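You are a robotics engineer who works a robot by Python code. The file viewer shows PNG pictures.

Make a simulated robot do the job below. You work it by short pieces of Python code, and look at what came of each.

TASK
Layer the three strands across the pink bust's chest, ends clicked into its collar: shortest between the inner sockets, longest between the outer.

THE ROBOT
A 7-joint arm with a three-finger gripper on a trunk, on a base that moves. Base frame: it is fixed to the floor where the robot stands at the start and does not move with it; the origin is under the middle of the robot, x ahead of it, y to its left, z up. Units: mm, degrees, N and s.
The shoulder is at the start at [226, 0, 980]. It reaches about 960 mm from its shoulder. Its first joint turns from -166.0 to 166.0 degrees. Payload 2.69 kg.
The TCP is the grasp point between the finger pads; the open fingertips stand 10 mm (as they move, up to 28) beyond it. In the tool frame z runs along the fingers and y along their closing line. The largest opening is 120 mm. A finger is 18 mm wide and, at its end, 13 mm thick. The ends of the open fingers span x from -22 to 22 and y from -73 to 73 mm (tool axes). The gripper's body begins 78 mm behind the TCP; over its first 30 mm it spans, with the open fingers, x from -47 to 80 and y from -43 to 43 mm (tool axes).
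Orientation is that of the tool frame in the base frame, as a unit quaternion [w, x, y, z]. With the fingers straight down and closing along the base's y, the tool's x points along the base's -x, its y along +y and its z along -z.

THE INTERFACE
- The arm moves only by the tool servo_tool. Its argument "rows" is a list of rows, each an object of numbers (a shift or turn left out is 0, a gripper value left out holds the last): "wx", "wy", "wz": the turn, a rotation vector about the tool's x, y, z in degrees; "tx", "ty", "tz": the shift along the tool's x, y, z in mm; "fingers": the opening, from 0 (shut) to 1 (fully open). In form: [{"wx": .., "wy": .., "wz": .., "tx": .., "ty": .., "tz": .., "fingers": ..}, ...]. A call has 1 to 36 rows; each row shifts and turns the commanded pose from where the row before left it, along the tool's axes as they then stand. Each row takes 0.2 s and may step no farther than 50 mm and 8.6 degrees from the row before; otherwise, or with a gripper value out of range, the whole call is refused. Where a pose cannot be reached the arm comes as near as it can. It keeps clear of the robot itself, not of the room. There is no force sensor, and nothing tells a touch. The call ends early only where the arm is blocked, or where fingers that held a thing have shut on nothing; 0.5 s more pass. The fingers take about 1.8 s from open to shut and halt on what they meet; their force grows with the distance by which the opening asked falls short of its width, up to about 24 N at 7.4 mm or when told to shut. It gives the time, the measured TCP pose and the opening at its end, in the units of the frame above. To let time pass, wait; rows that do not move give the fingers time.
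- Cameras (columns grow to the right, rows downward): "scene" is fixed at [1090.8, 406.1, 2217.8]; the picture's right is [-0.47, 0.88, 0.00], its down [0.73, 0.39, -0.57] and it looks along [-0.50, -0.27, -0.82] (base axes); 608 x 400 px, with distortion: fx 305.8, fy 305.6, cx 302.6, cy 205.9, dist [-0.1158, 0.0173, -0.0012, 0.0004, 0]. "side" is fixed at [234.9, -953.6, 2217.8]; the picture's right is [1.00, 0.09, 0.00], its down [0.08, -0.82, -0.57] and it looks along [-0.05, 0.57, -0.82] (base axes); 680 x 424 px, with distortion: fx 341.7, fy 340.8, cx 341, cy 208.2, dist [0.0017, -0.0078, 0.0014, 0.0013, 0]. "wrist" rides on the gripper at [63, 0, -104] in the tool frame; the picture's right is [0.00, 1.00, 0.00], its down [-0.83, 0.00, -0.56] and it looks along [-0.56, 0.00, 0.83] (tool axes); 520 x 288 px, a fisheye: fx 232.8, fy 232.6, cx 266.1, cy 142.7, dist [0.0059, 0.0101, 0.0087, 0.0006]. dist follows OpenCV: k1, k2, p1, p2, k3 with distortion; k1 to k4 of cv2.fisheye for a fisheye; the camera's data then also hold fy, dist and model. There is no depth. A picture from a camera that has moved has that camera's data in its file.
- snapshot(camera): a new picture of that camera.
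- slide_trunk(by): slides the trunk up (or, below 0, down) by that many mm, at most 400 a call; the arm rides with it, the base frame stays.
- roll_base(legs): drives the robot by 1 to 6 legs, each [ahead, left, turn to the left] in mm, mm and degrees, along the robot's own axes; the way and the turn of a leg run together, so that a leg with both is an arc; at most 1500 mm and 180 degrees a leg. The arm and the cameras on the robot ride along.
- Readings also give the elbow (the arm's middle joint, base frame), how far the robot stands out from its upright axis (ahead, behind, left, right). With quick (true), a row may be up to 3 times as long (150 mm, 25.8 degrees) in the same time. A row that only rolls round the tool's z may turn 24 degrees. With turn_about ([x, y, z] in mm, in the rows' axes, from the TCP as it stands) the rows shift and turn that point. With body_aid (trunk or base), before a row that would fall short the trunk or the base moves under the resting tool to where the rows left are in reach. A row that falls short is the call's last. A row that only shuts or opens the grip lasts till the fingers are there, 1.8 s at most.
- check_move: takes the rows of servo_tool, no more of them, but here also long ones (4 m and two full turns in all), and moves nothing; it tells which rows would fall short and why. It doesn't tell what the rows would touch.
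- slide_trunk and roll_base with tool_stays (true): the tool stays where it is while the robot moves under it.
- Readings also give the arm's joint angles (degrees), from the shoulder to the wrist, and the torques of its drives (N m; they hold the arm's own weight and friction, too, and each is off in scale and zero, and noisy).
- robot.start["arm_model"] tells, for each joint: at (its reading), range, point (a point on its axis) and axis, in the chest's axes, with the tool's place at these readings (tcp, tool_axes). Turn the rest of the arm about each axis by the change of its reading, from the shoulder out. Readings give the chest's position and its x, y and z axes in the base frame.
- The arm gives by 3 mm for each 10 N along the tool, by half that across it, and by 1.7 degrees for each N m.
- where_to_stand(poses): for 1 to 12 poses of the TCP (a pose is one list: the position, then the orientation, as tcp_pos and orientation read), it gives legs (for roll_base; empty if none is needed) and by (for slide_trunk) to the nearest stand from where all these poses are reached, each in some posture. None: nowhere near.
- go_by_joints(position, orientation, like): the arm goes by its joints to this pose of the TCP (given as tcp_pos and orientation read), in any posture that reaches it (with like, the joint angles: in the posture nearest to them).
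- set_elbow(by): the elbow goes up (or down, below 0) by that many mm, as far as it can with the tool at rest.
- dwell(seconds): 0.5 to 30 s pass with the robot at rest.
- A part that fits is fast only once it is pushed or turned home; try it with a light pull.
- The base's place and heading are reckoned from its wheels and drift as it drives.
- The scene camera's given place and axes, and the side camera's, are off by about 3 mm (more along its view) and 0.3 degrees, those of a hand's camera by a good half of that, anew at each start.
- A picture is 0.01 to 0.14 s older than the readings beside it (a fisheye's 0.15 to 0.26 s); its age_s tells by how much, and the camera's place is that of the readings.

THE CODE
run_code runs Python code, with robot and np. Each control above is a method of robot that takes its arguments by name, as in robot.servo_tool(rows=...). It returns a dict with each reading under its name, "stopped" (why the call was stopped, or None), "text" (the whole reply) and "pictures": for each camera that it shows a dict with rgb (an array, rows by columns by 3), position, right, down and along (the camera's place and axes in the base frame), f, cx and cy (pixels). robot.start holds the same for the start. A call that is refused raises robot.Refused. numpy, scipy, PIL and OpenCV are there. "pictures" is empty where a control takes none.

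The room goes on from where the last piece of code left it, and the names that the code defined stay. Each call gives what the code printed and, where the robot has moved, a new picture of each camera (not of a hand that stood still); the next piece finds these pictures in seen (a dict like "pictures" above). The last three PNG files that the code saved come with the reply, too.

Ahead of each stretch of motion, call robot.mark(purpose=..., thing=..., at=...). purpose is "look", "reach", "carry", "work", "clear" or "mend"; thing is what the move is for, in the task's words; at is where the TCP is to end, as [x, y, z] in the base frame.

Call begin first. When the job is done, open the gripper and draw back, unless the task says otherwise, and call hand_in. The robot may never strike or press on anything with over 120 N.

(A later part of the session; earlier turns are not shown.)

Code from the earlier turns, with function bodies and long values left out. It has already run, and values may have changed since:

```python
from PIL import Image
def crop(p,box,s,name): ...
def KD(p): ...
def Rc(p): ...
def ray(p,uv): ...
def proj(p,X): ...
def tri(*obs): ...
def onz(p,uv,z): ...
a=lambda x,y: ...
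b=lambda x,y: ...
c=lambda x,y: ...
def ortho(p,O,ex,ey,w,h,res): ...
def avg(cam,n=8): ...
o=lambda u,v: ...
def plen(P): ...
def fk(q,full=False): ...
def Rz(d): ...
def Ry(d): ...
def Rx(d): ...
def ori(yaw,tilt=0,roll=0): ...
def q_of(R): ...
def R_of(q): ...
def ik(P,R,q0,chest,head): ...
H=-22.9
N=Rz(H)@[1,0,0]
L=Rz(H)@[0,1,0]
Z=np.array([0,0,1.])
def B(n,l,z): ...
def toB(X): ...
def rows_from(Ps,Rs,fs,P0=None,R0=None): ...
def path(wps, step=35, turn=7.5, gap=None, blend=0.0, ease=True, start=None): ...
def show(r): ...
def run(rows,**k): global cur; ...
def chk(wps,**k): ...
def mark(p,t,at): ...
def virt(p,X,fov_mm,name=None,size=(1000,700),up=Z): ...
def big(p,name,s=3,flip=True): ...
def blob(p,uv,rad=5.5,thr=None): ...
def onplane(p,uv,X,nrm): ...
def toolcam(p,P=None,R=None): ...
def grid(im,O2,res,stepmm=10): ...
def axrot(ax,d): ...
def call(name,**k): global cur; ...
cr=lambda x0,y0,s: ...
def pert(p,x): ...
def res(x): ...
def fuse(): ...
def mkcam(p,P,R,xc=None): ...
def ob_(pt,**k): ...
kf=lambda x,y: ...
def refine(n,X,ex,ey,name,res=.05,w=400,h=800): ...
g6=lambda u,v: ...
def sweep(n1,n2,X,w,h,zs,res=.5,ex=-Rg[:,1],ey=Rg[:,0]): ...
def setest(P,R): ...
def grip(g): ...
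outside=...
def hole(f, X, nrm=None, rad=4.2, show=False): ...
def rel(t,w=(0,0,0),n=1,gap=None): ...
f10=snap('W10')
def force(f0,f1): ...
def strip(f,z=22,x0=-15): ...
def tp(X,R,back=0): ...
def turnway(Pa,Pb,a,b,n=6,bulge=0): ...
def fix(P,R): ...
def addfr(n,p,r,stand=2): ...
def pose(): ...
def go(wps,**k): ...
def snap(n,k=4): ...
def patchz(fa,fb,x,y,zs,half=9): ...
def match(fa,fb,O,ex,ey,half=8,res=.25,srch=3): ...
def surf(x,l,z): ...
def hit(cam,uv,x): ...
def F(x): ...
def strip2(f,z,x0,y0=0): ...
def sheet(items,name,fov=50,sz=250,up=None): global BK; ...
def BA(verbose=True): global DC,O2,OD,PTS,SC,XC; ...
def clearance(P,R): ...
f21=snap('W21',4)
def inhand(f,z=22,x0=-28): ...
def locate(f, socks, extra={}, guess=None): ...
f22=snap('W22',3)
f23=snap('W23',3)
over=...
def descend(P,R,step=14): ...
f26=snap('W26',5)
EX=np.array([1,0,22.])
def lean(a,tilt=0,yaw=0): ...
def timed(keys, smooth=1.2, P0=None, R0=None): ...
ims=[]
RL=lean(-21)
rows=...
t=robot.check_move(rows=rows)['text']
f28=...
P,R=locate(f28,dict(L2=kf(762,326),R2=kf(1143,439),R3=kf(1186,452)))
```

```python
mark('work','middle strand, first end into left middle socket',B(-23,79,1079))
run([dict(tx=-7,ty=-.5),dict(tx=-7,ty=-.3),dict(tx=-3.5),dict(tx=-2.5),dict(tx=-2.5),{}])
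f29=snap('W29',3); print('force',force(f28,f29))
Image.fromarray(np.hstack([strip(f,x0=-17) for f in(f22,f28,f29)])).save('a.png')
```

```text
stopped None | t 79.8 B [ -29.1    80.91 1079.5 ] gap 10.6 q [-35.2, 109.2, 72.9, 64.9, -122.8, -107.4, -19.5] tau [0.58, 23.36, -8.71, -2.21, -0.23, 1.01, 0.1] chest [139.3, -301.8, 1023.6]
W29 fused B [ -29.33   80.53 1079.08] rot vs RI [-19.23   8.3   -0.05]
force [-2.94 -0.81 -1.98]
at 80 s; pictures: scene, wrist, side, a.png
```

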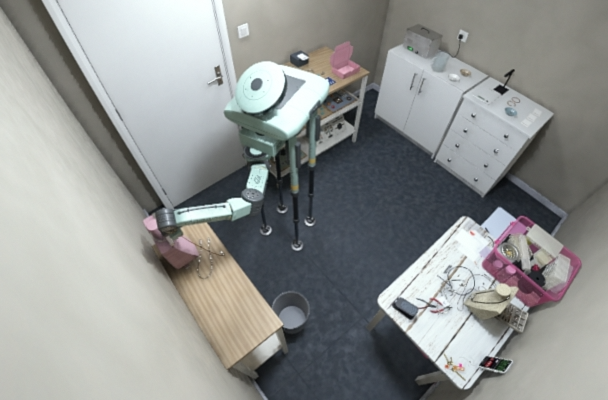

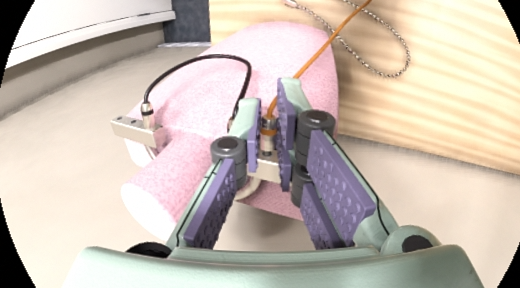

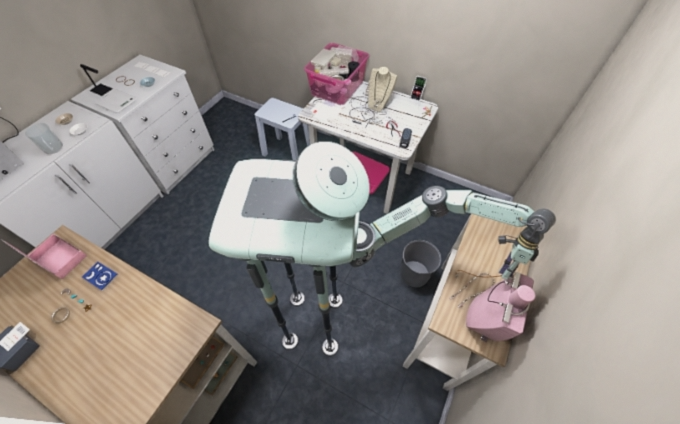

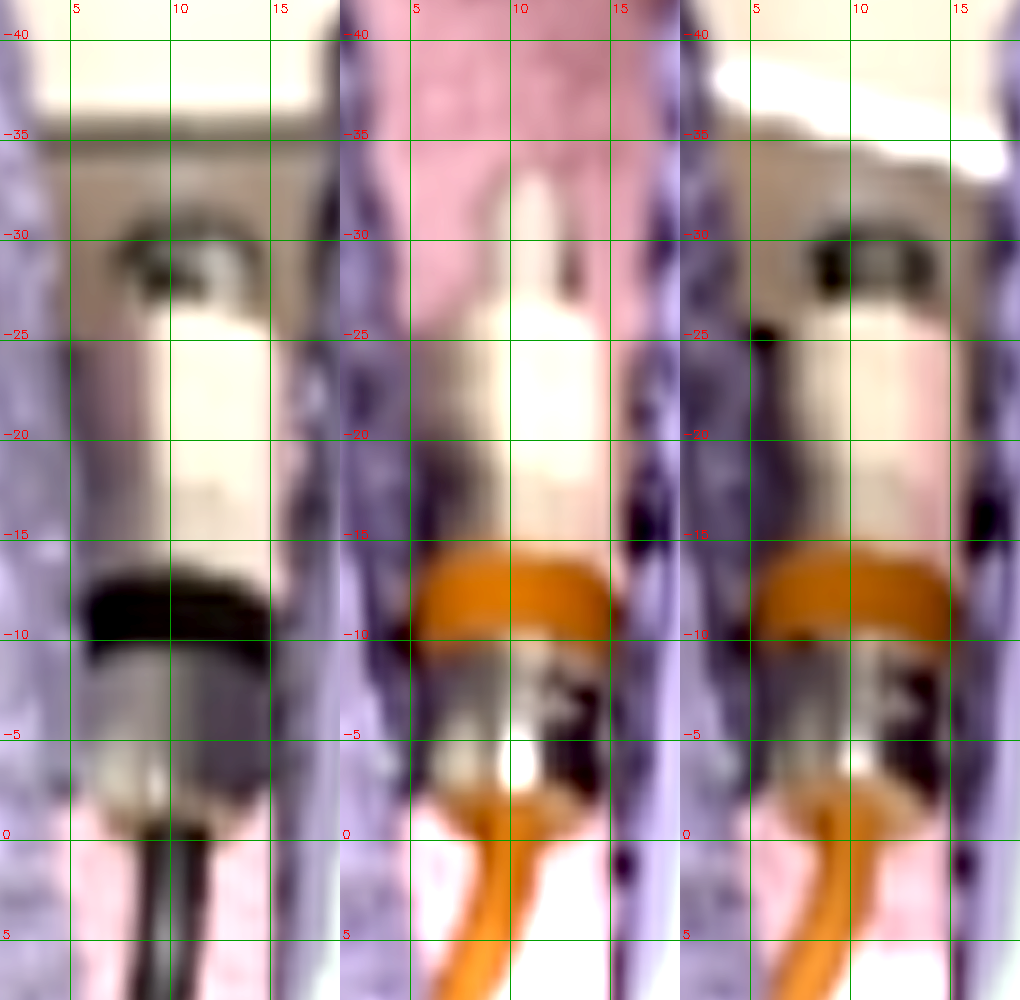

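```python
run([dict(tx=-3.5,tz=.3),dict(tx=-3.5),dict(tx=-3.5),{}])
f30=snap('W30',3); print('force',force(f28,f30))
Image.fromarray(np.hstack([strip(f,x0=-17) for f in(f23,f29,f30)])).save('a.png')
```

```text
stopped None | t 80.7 B [ -23.73   80.04 1078.8 ] gap 10.6 q [-33.5, 109.9, 74.6, 62.3, -123.1, -107.7, -17.9] tau [0.87, 21.8, -8.12, -3.38, 0.95, 3.6, 0.07] chest [138.5, -302.4, 1023.3]
W30 fused B [ -23.64   80.34 1079.18] rot vs RI [-18.81   8.58  -0.35]
force [-13.94  -1.75   0.14]
at 81 s; pictures: scene, wrist, side, a.png
```

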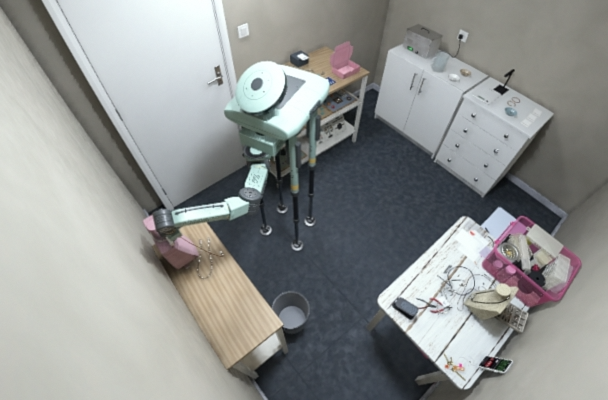

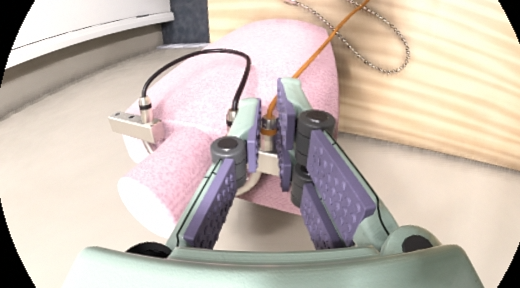

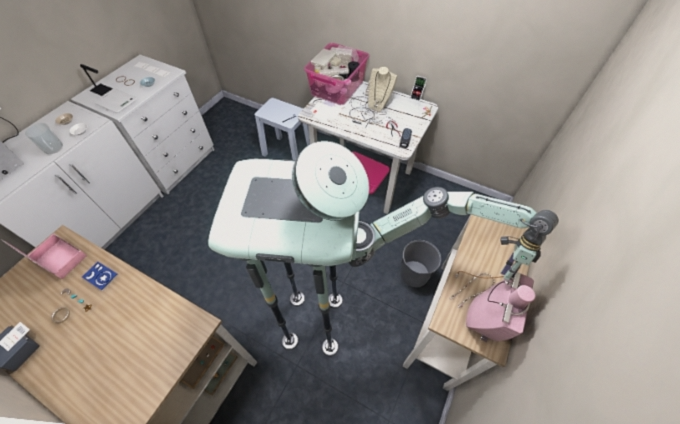

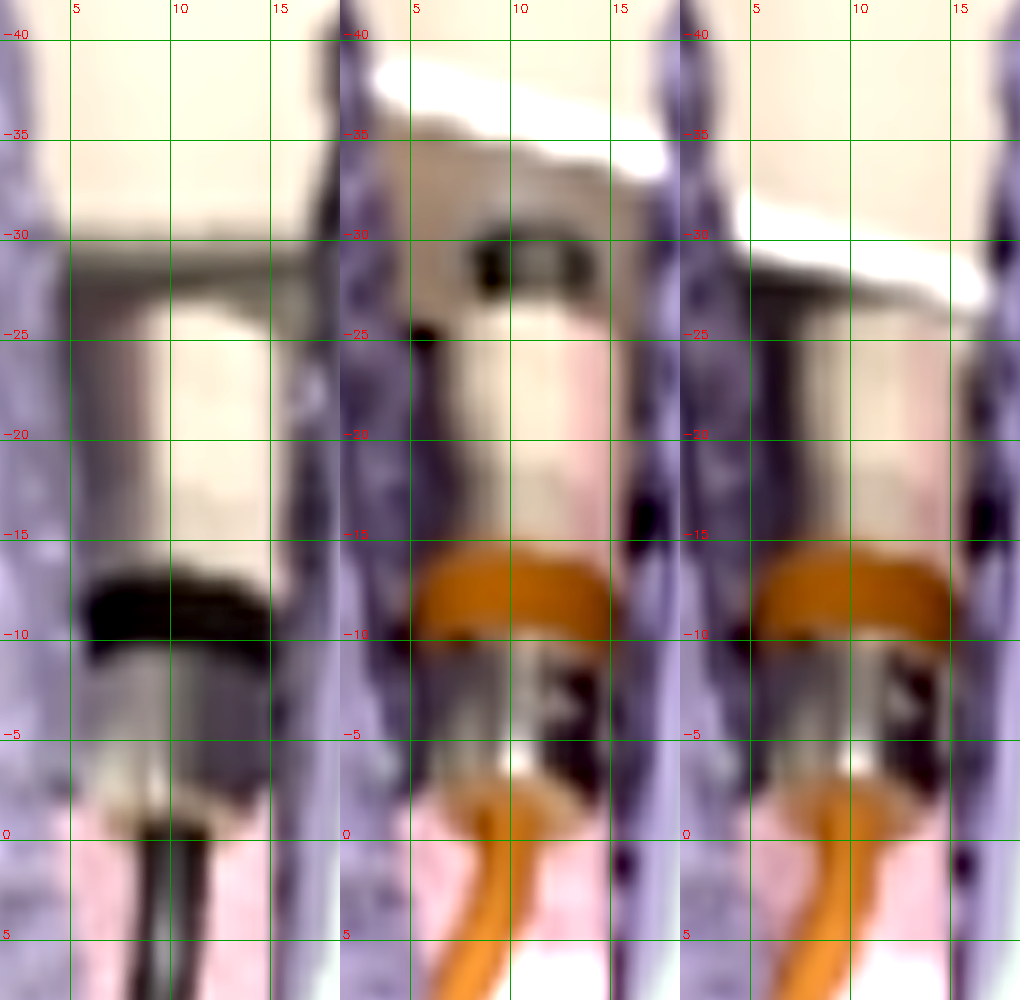

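```python
run([dict(tx=3.5),dict(tx=2.3),dict(tx=1.5),{}])
f31=snap('W31',3); print('force',force(f28,f31))
Image.fromarray(np.hstack([strip(f,x0=-17) for f in(f29,f30,f31)])).save('a.png')
outside('c.png',B(-140,130,820),220)
Image.fromarray(np.hstack([grid(ortho(p,B(-130,130,805),-L,-N,750,750,.2),(-130,130),.2,10) for p in(Sx,Dx)])).save('b.png')
```

```text
stopped None | t 81.8 B [ -24.59   79.24 1078.8 ] gap 10.6 q [-35.0, 109.7, 73.8, 64.5, -123.0, -106.4, -18.8] tau [-1.3, 21.72, -7.73, -1.16, -0.82, -1.43, 0.03] chest [139.6, -302.5, 1023.9]
W31 fused B [ -24.41   79.74 1078.94] rot vs RI [-19.35   7.64  -0.12]
force [ 6.63 -1.22  0.34]
at 82 s; pictures: scene, wrist, side, a.png, c.png, b.png
```

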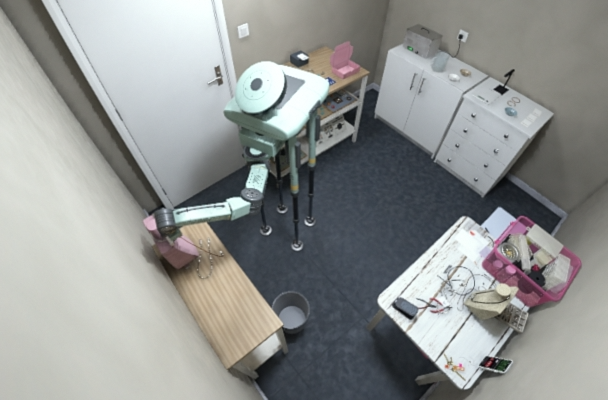

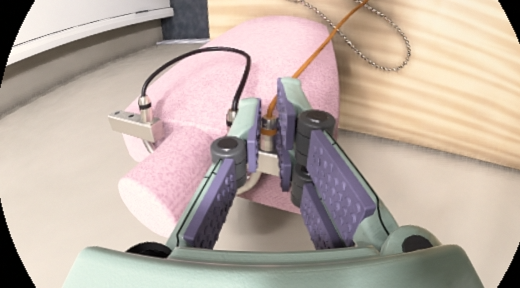

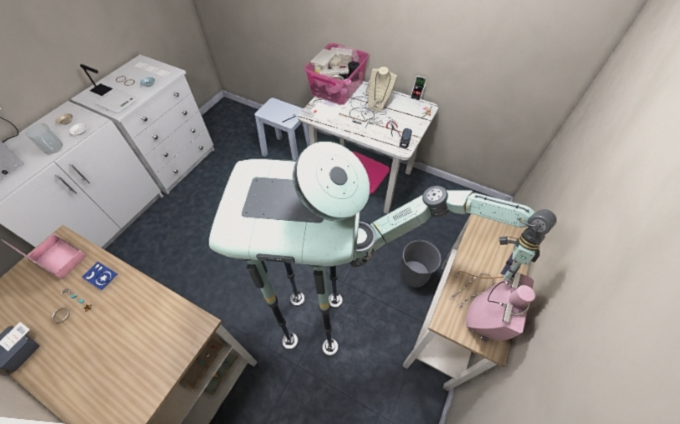

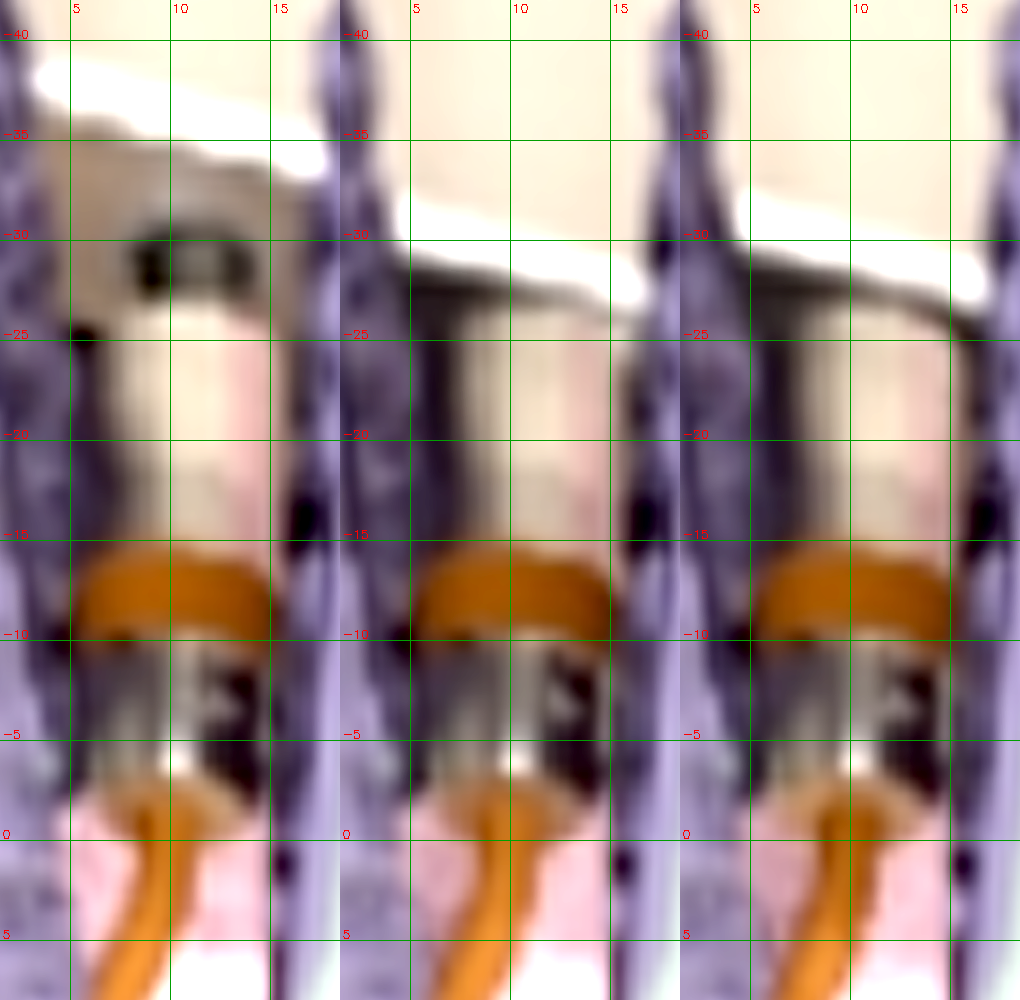

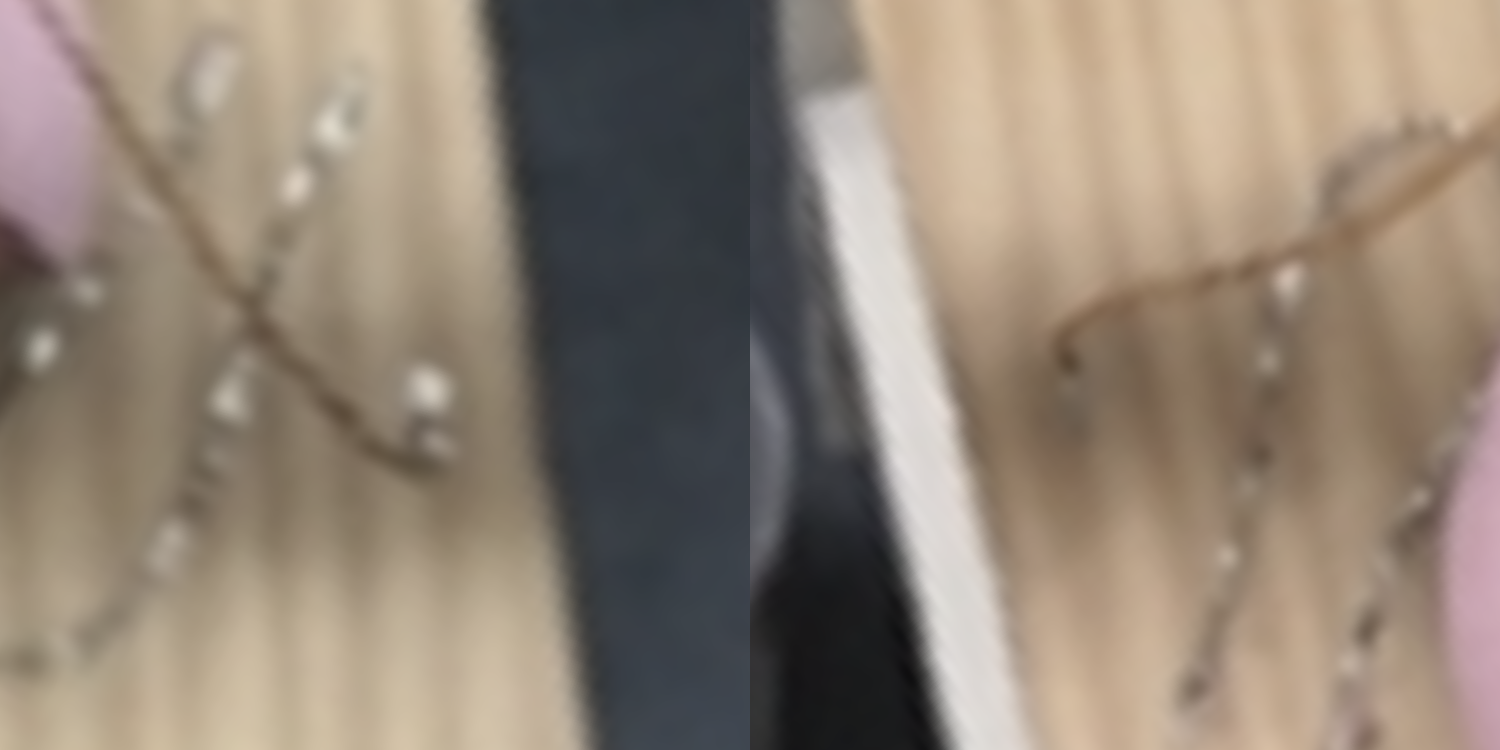

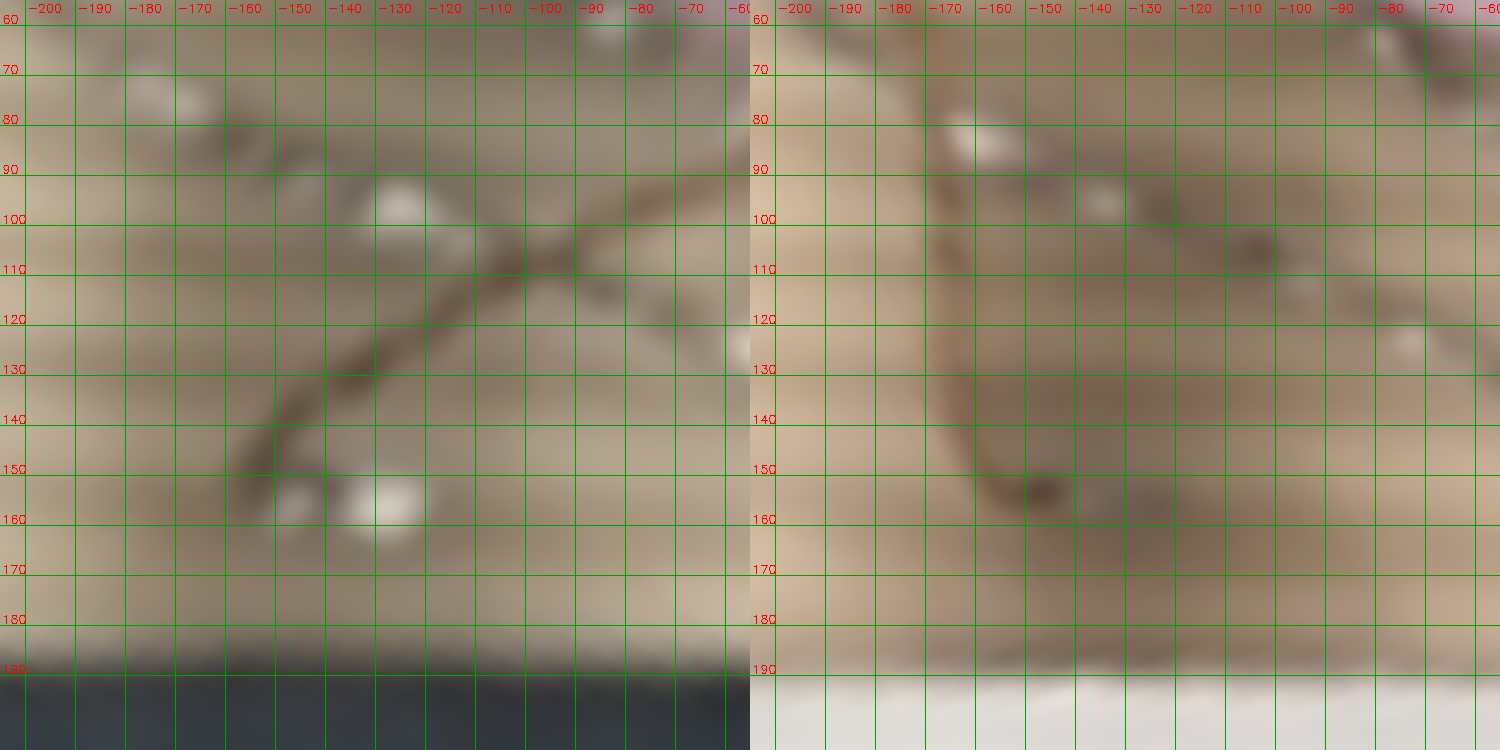

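```python
Rm=ori(H-94); Pm=B(-155,143,805.3)-Rm@[-8,0,22]; Ph=Pm+[0,0,32]
def leave(w,thing,nxt,at,gap=20,**k):
    P0,R0=pose(); Pa=P0-R0[:,2]*2
    w=[(Pa-42*N-6*R0[:,2],R0,20)]+w
    Ps,Rs,fs=path(w,gap=gap,step=40,blend=1.2,turn=8.3,start=(Pa,R0))
    rows=[dict(tx=-1.5,fingers=17/120),dict(tx=.3,tz=-2)]+rows_from(Ps,Rs,fs,Pa,R0)+[{}]; rows[2]['fingers']=17/120
    t=robot.check_move(rows=rows)['text'];print(len(rows),t)
    if 'every row' not in t: return False
    mark('clear',thing,Ps[2]); r=run(rows[:2])
    if r['stopped']: return False
    mark(*nxt,at); run(rows[2:]); return True
if leave([(B(-150,115,1025),lean(-10,0,-40)),(Ph+[0,0,55]-4*N,ori(H-88)),(Ph,Rm,22)],'middle strand, first end',('reach','middle strand, second end'),Pm):
    f32=snap('W32',5); over(f32,Pm,Rm); big(f32['p'],'a.png'); outside('c.png',B(-90,80,920),420)
```

```text
20 every row is in reach
stopped None | t 82.7 B [ -24.63   82.16 1080.5 ] gap 17.2 q [-34.3, 109.9, 73.9, 63.2, -123.1, -107.4, -18.6] tau [0.67, 22.51, -8.05, -1.78, -0.58, 0.1, 0.13] chest [138.0, -302.1, 1024.0]
stopped None | t 86.4 B [-156.86  150.23  859.6 ] gap 20.1 q [-60.7, 96.0, 83.7, 110.0, -98.0, -94.4, 67.1] tau [0.57, 17.61, -9.55, -1.46, 0.0, 0.07, 0.05] chest [138.1, -302.0, 1024.5]
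W32 fused B [-156.73  151.23  859.45] rot vs RI [ -0.25   0.73 -94.13]
at 86 s; pictures: scene, wrist, side, b.png, a.png, c.png
```

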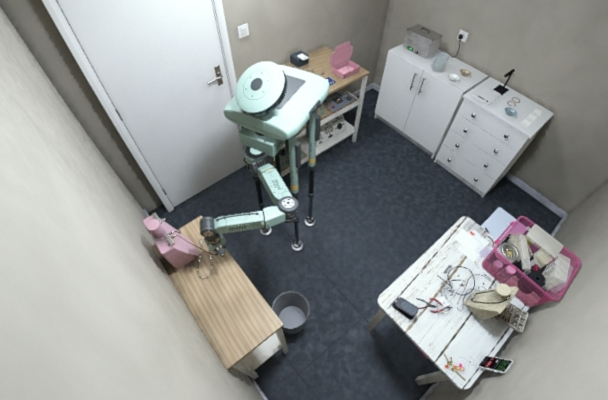

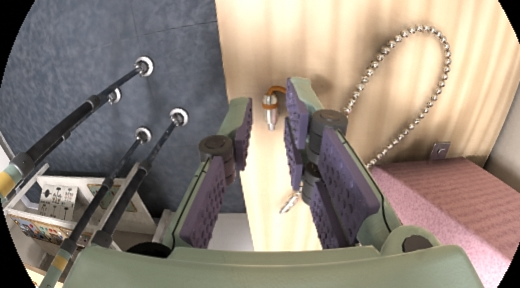

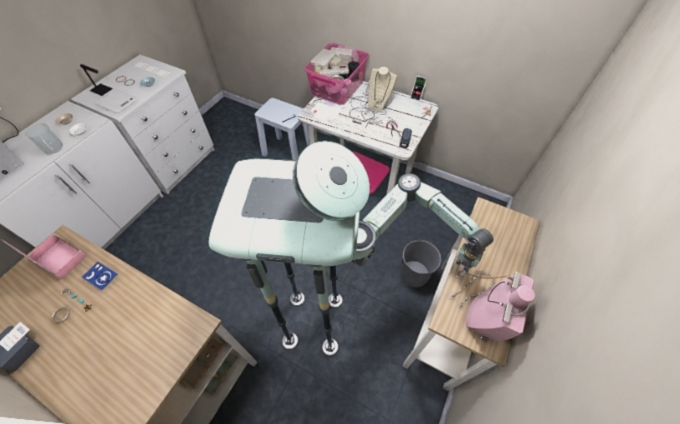

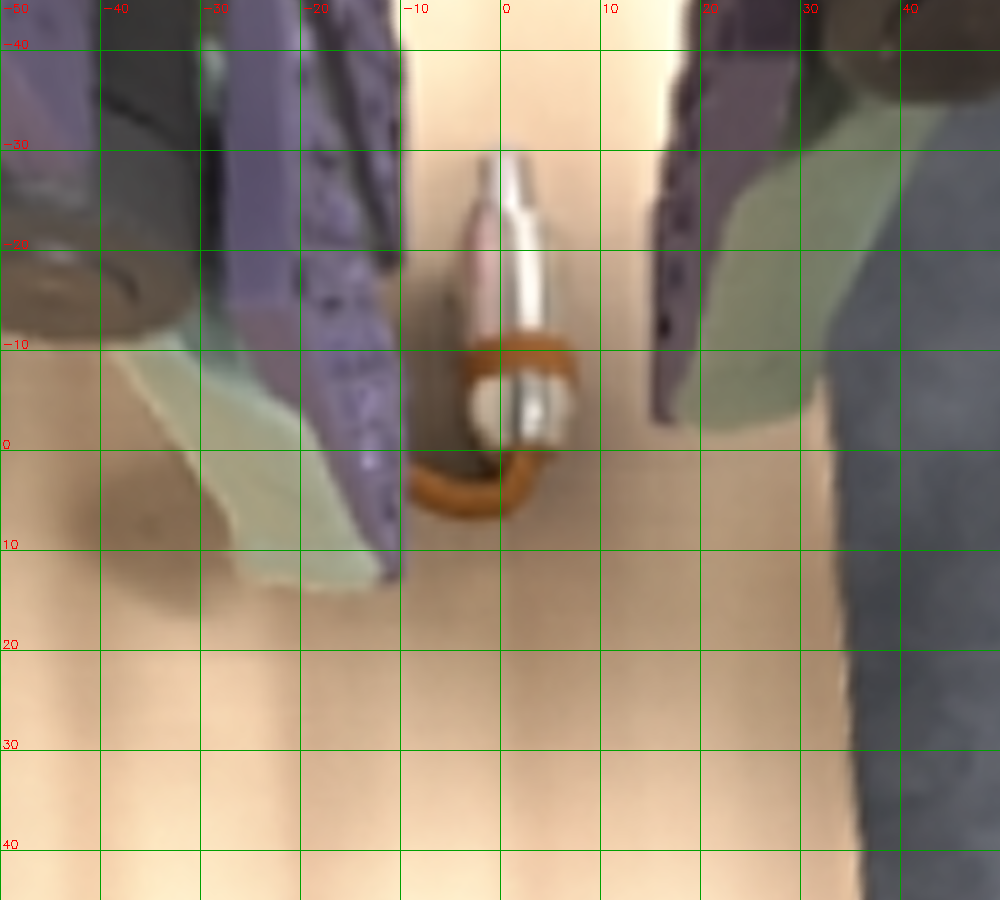

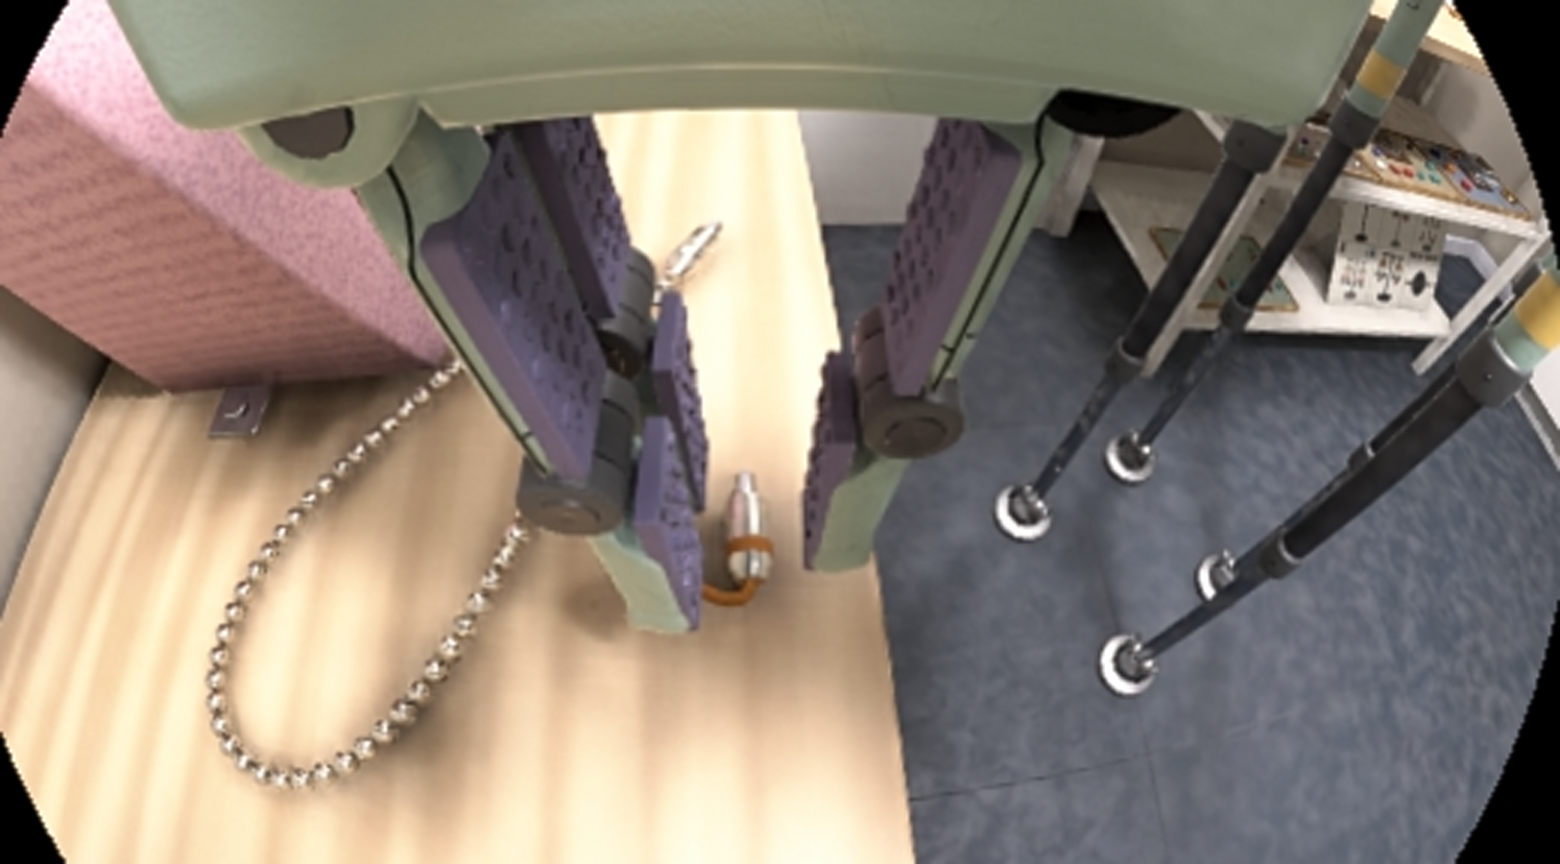

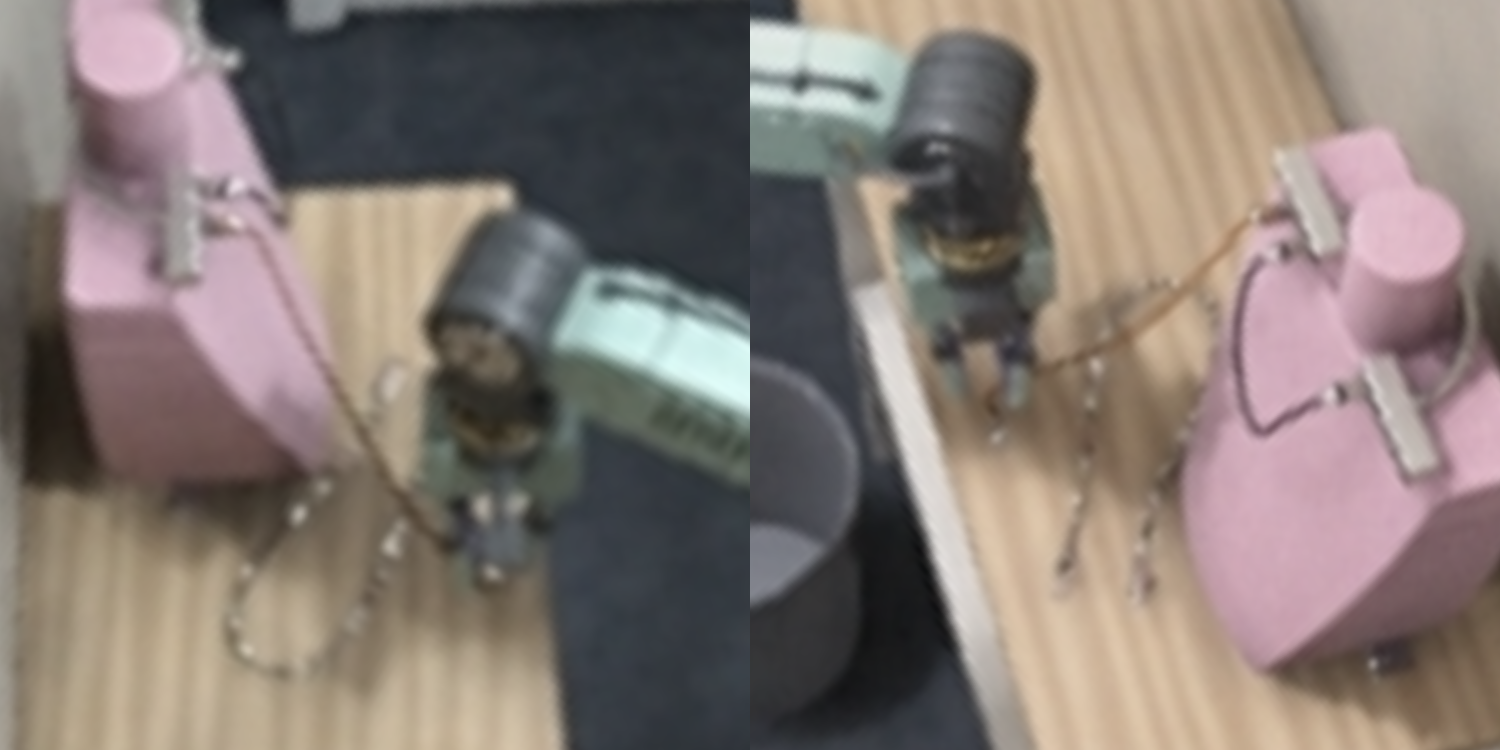

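```python
ringX=np.array([Pm[0],Pm[1],805.3])+Rm@[-6.8,-2.2,0]; Rm2=ori(H-89.8); Pm2=ringX-Rm2@[-8.6,0,22]
P0,R0=pose()
run(rows_from([P0*.5+(Pm2+Rm2@[1.3,0,-32])*.5-7*Z,Pm2+Rm2@[1.3,0,-16],Pm2+Rm2@[1.3,0,-7],Pm2+Rm2@[.6,0,-2],Pm2],[ori(H-92)]+[Rm2]*4,[None]*5)+[{}])
f33=snap('W33',4); print('cmd',toB(Pm2),'force',force(f32,f33))
def near(f): return grid(ortho(f['tc'],(-5,0,22),(0,-1,0),(1,0,0),700,900,.08),(0,-5),.08)
Image.fromarray(near(f33)).save('a.png'); outside('c.png',B(-140,130,830),220)
```

```text
stopped None | t 87.9 B [-157.69  152.7   828.8 ] gap 20.1 q [-61.6, 93.3, 86.5, 111.4, -94.2, -92.0, 62.9] tau [0.14, 17.16, -9.12, -0.73, -0.15, 0.15, 0.15] chest [137.9, -302.0, 1024.5]
W33 fused B [-157.94  153.15  829.03] rot vs RI [  0.21  -0.13 -89.86]
cmd [-157.14  152.95  827.3 ] force [0.38 0.8  1.07]
at 88 s; pictures: scene, wrist, side, a.png, c.png
```

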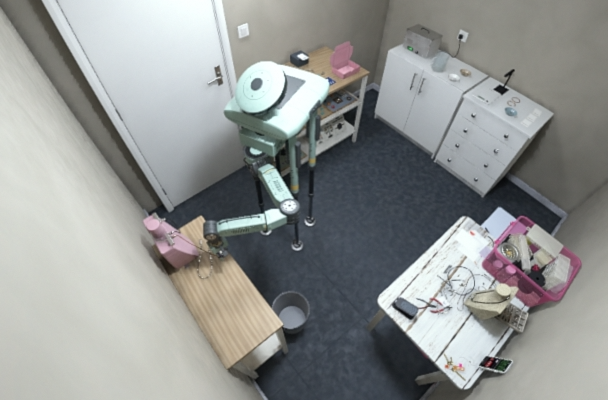

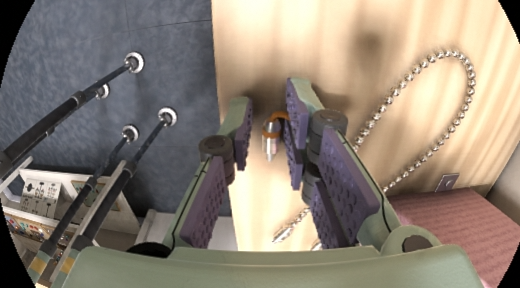

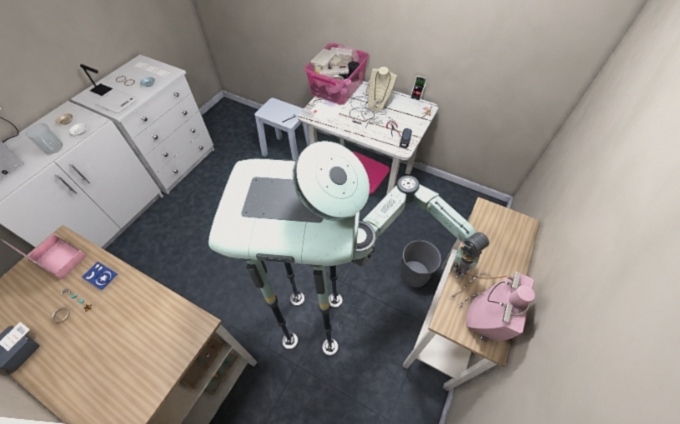

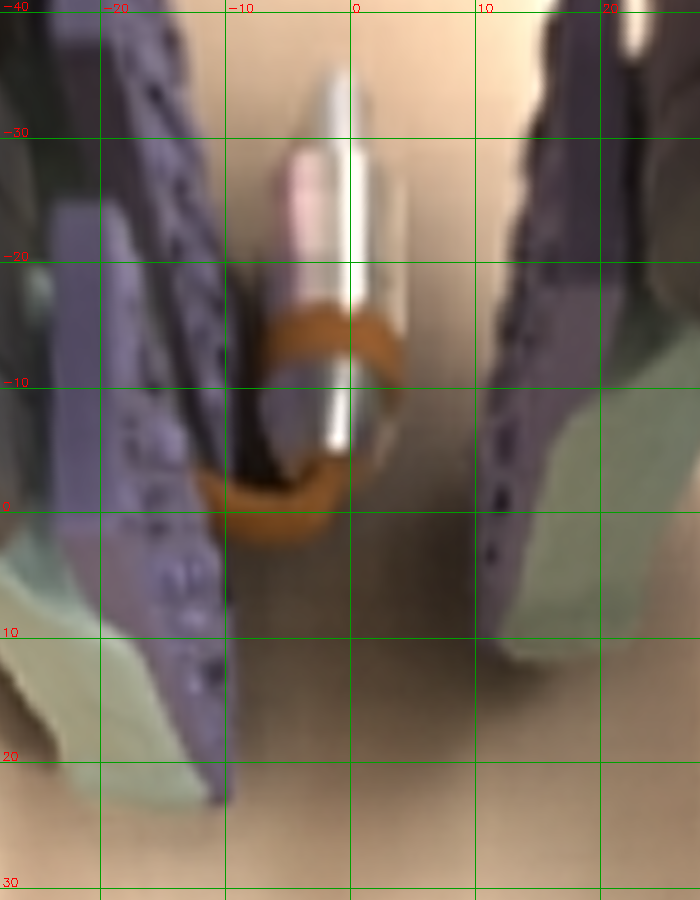

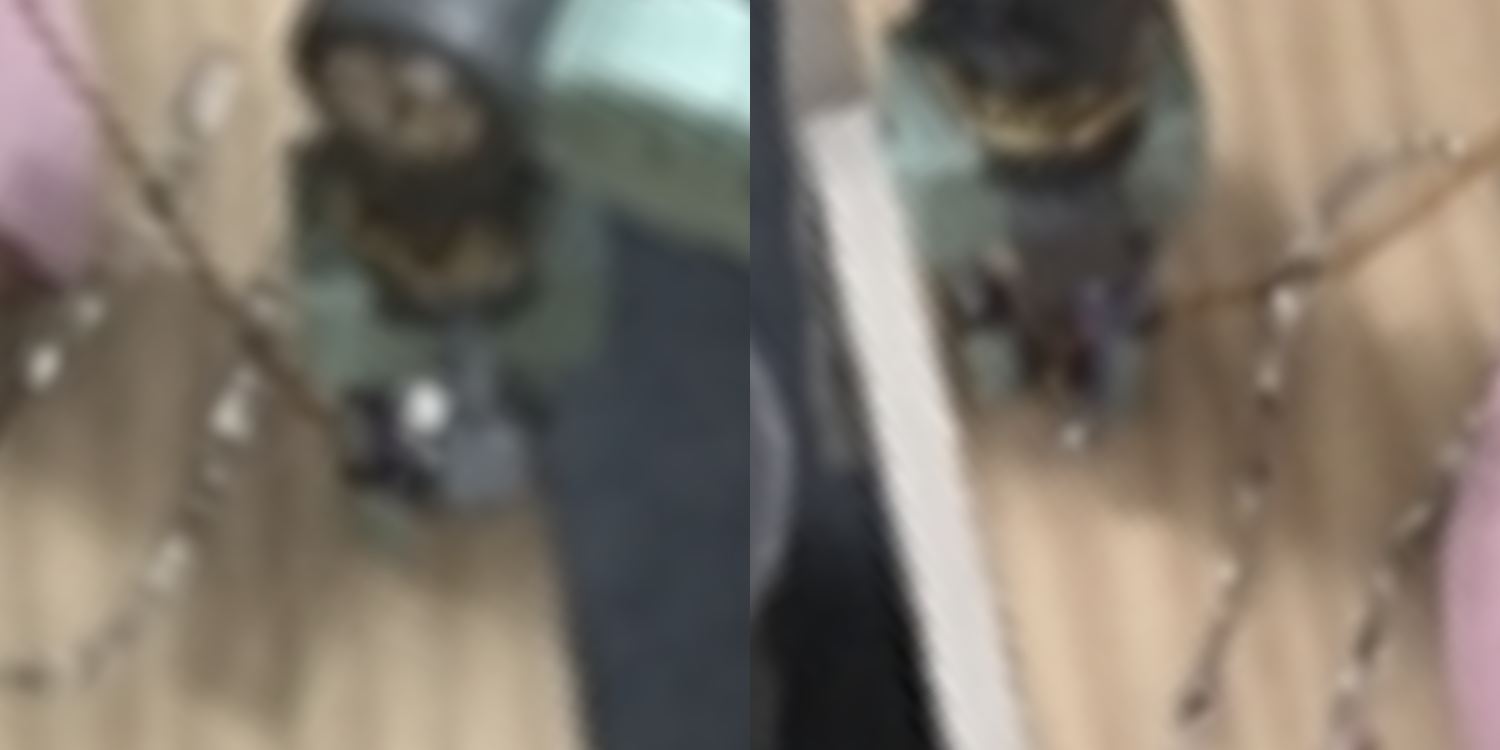

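```python
run([dict(tx=-3.8,ty=1.0,tz=1.2),{},dict(fingers=0)])
f34=snap('W34',4); print('force',force(f33,f34))
Image.fromarray(np.hstack([near(f33),near(f34)])).save('a.png')
Image.fromarray(np.hstack([strip(f,x0=-17) for f in(f21,f26,f34)])).save('b.png')
```

```text
stopped None | t 89.2 B [-156.86  148.71  827.3 ] gap 10.3 q [-61.3, 94.0, 87.0, 111.6, -94.7, -91.2, 61.8] tau [0.55, 16.43, -9.03, -0.93, 0.14, 0.46, 0.07] chest [137.8, -302.1, 1024.1]
W34 fused B [-157.03  148.78  827.53] rot vs RI [  0.21  -0.17 -89.39]
force [-1.72 -0.16  1.53]
at 89 s; pictures: scene, wrist, side, a.png, b.png
```

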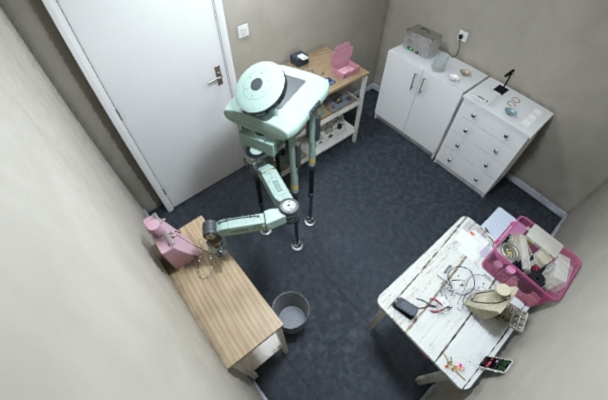

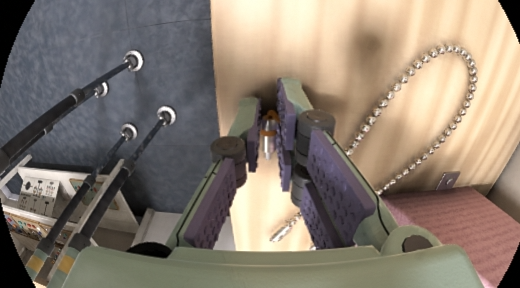

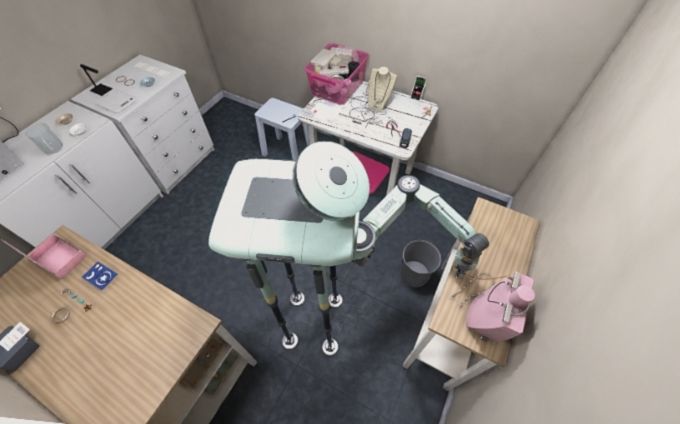

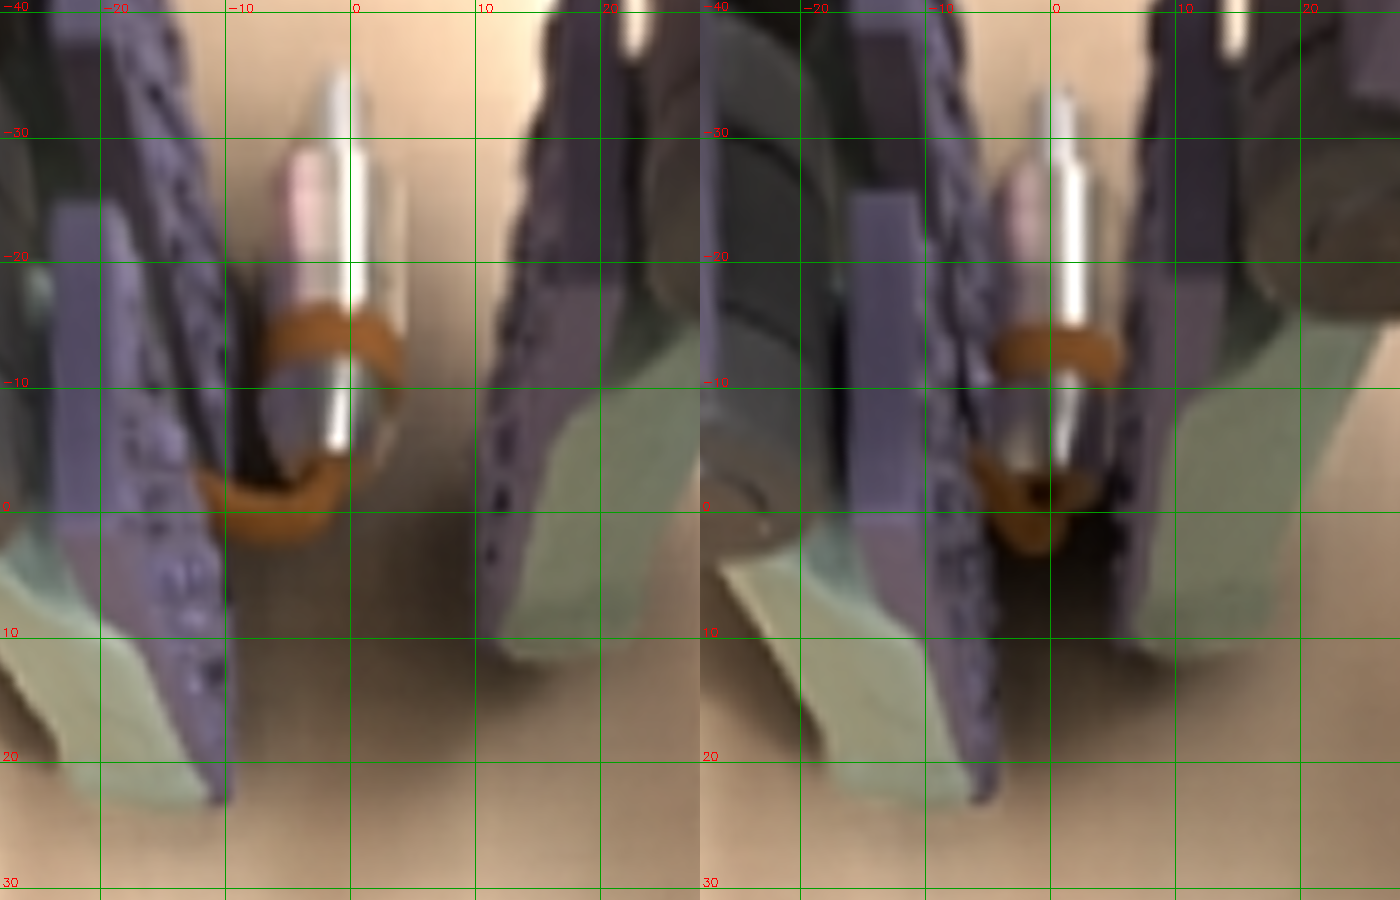

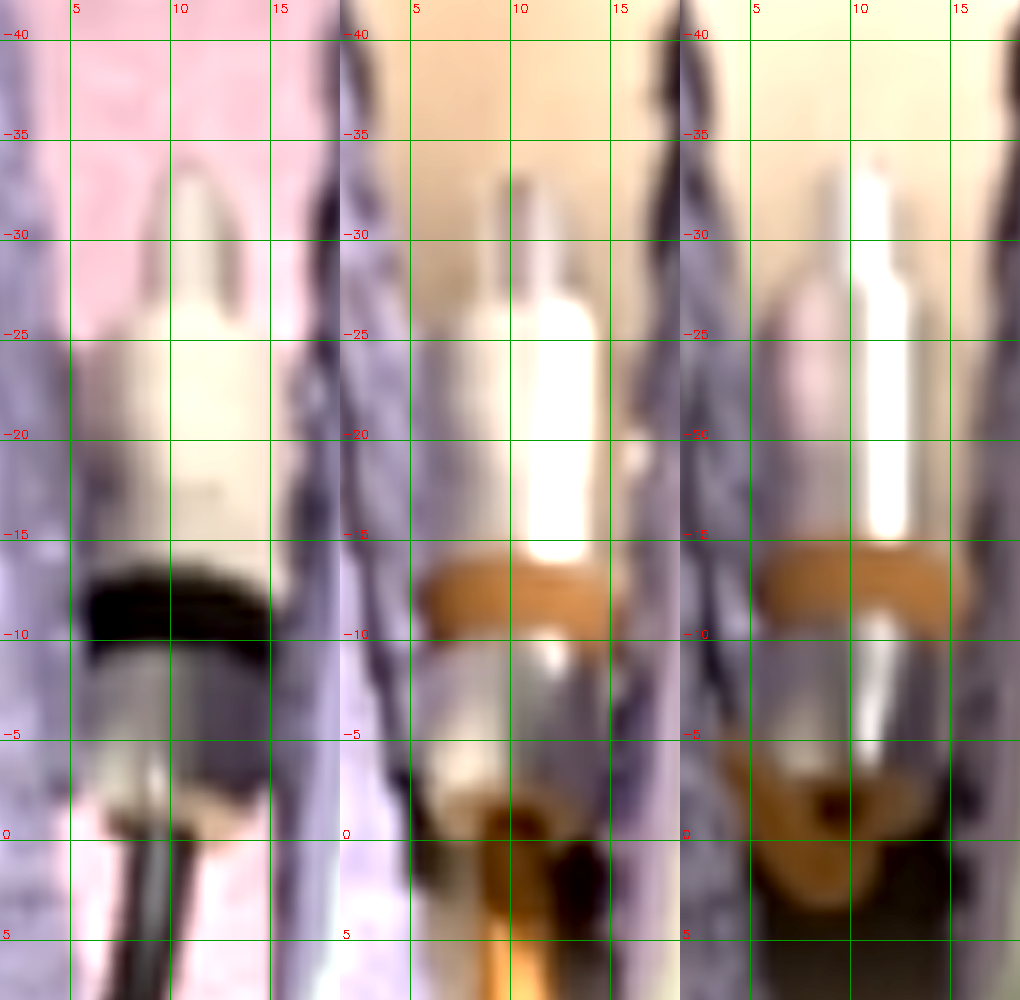

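```python
RR=lean(21)
rows,Ps,Rs=timed([(4,(-153,135,885),lean(0,0,-84)),(8,(-148,75,965),lean(4,4,-60)),(13,(-120,-30,1040),lean(14,6,-25)),(17,(-82,-64,1058),lean(20,1,-3)),(20,(-56,-66,1058.4),RR)])
ext=[dict(tx=-20),dict(tx=-20),dict(tx=8,tz=-3),dict(tx=42,tz=-6)]
t=robot.check_move(rows=rows+ext)['text'];print(t)
if 'every row' in t:
    mark('carry','middle strand, second end',B(-24,-74,1079))
    run(rows+[{}])
    f35=snap('W35',3); outside('c.png',B(-60,0,980),420)
    big(f35['p'],'a.png'); Image.fromarray(np.hstack([inhand(f34,x0=-32),inhand(f35,x0=-32)])).save('b.png')
```

```text
steps [9, 21, 27, 24, 23, 26, 27, 26, 27, 30, 30, 27, 21, 17, 16, 14, 11, 11, 11, 5] max turn 7.20636246865484
every row is in reach
stopped None | t 93.9 B [ -56.32  -72.92 1079.7 ] gap 10.3 q [-16.0, 122.4, 82.5, 83.7, -107.0, -114.7, -44.8] tau [0.38, 18.15, -7.74, -3.87, 0.43, -0.37, 0.12] chest [138.0, -302.1, 1023.9]
W35 fused B [ -56.11  -72.9  1078.91] rot vs RI [18.95 -8.33 -0.6 ]
at 94 s; pictures: scene, wrist, side, c.png, a.png, b.png
```

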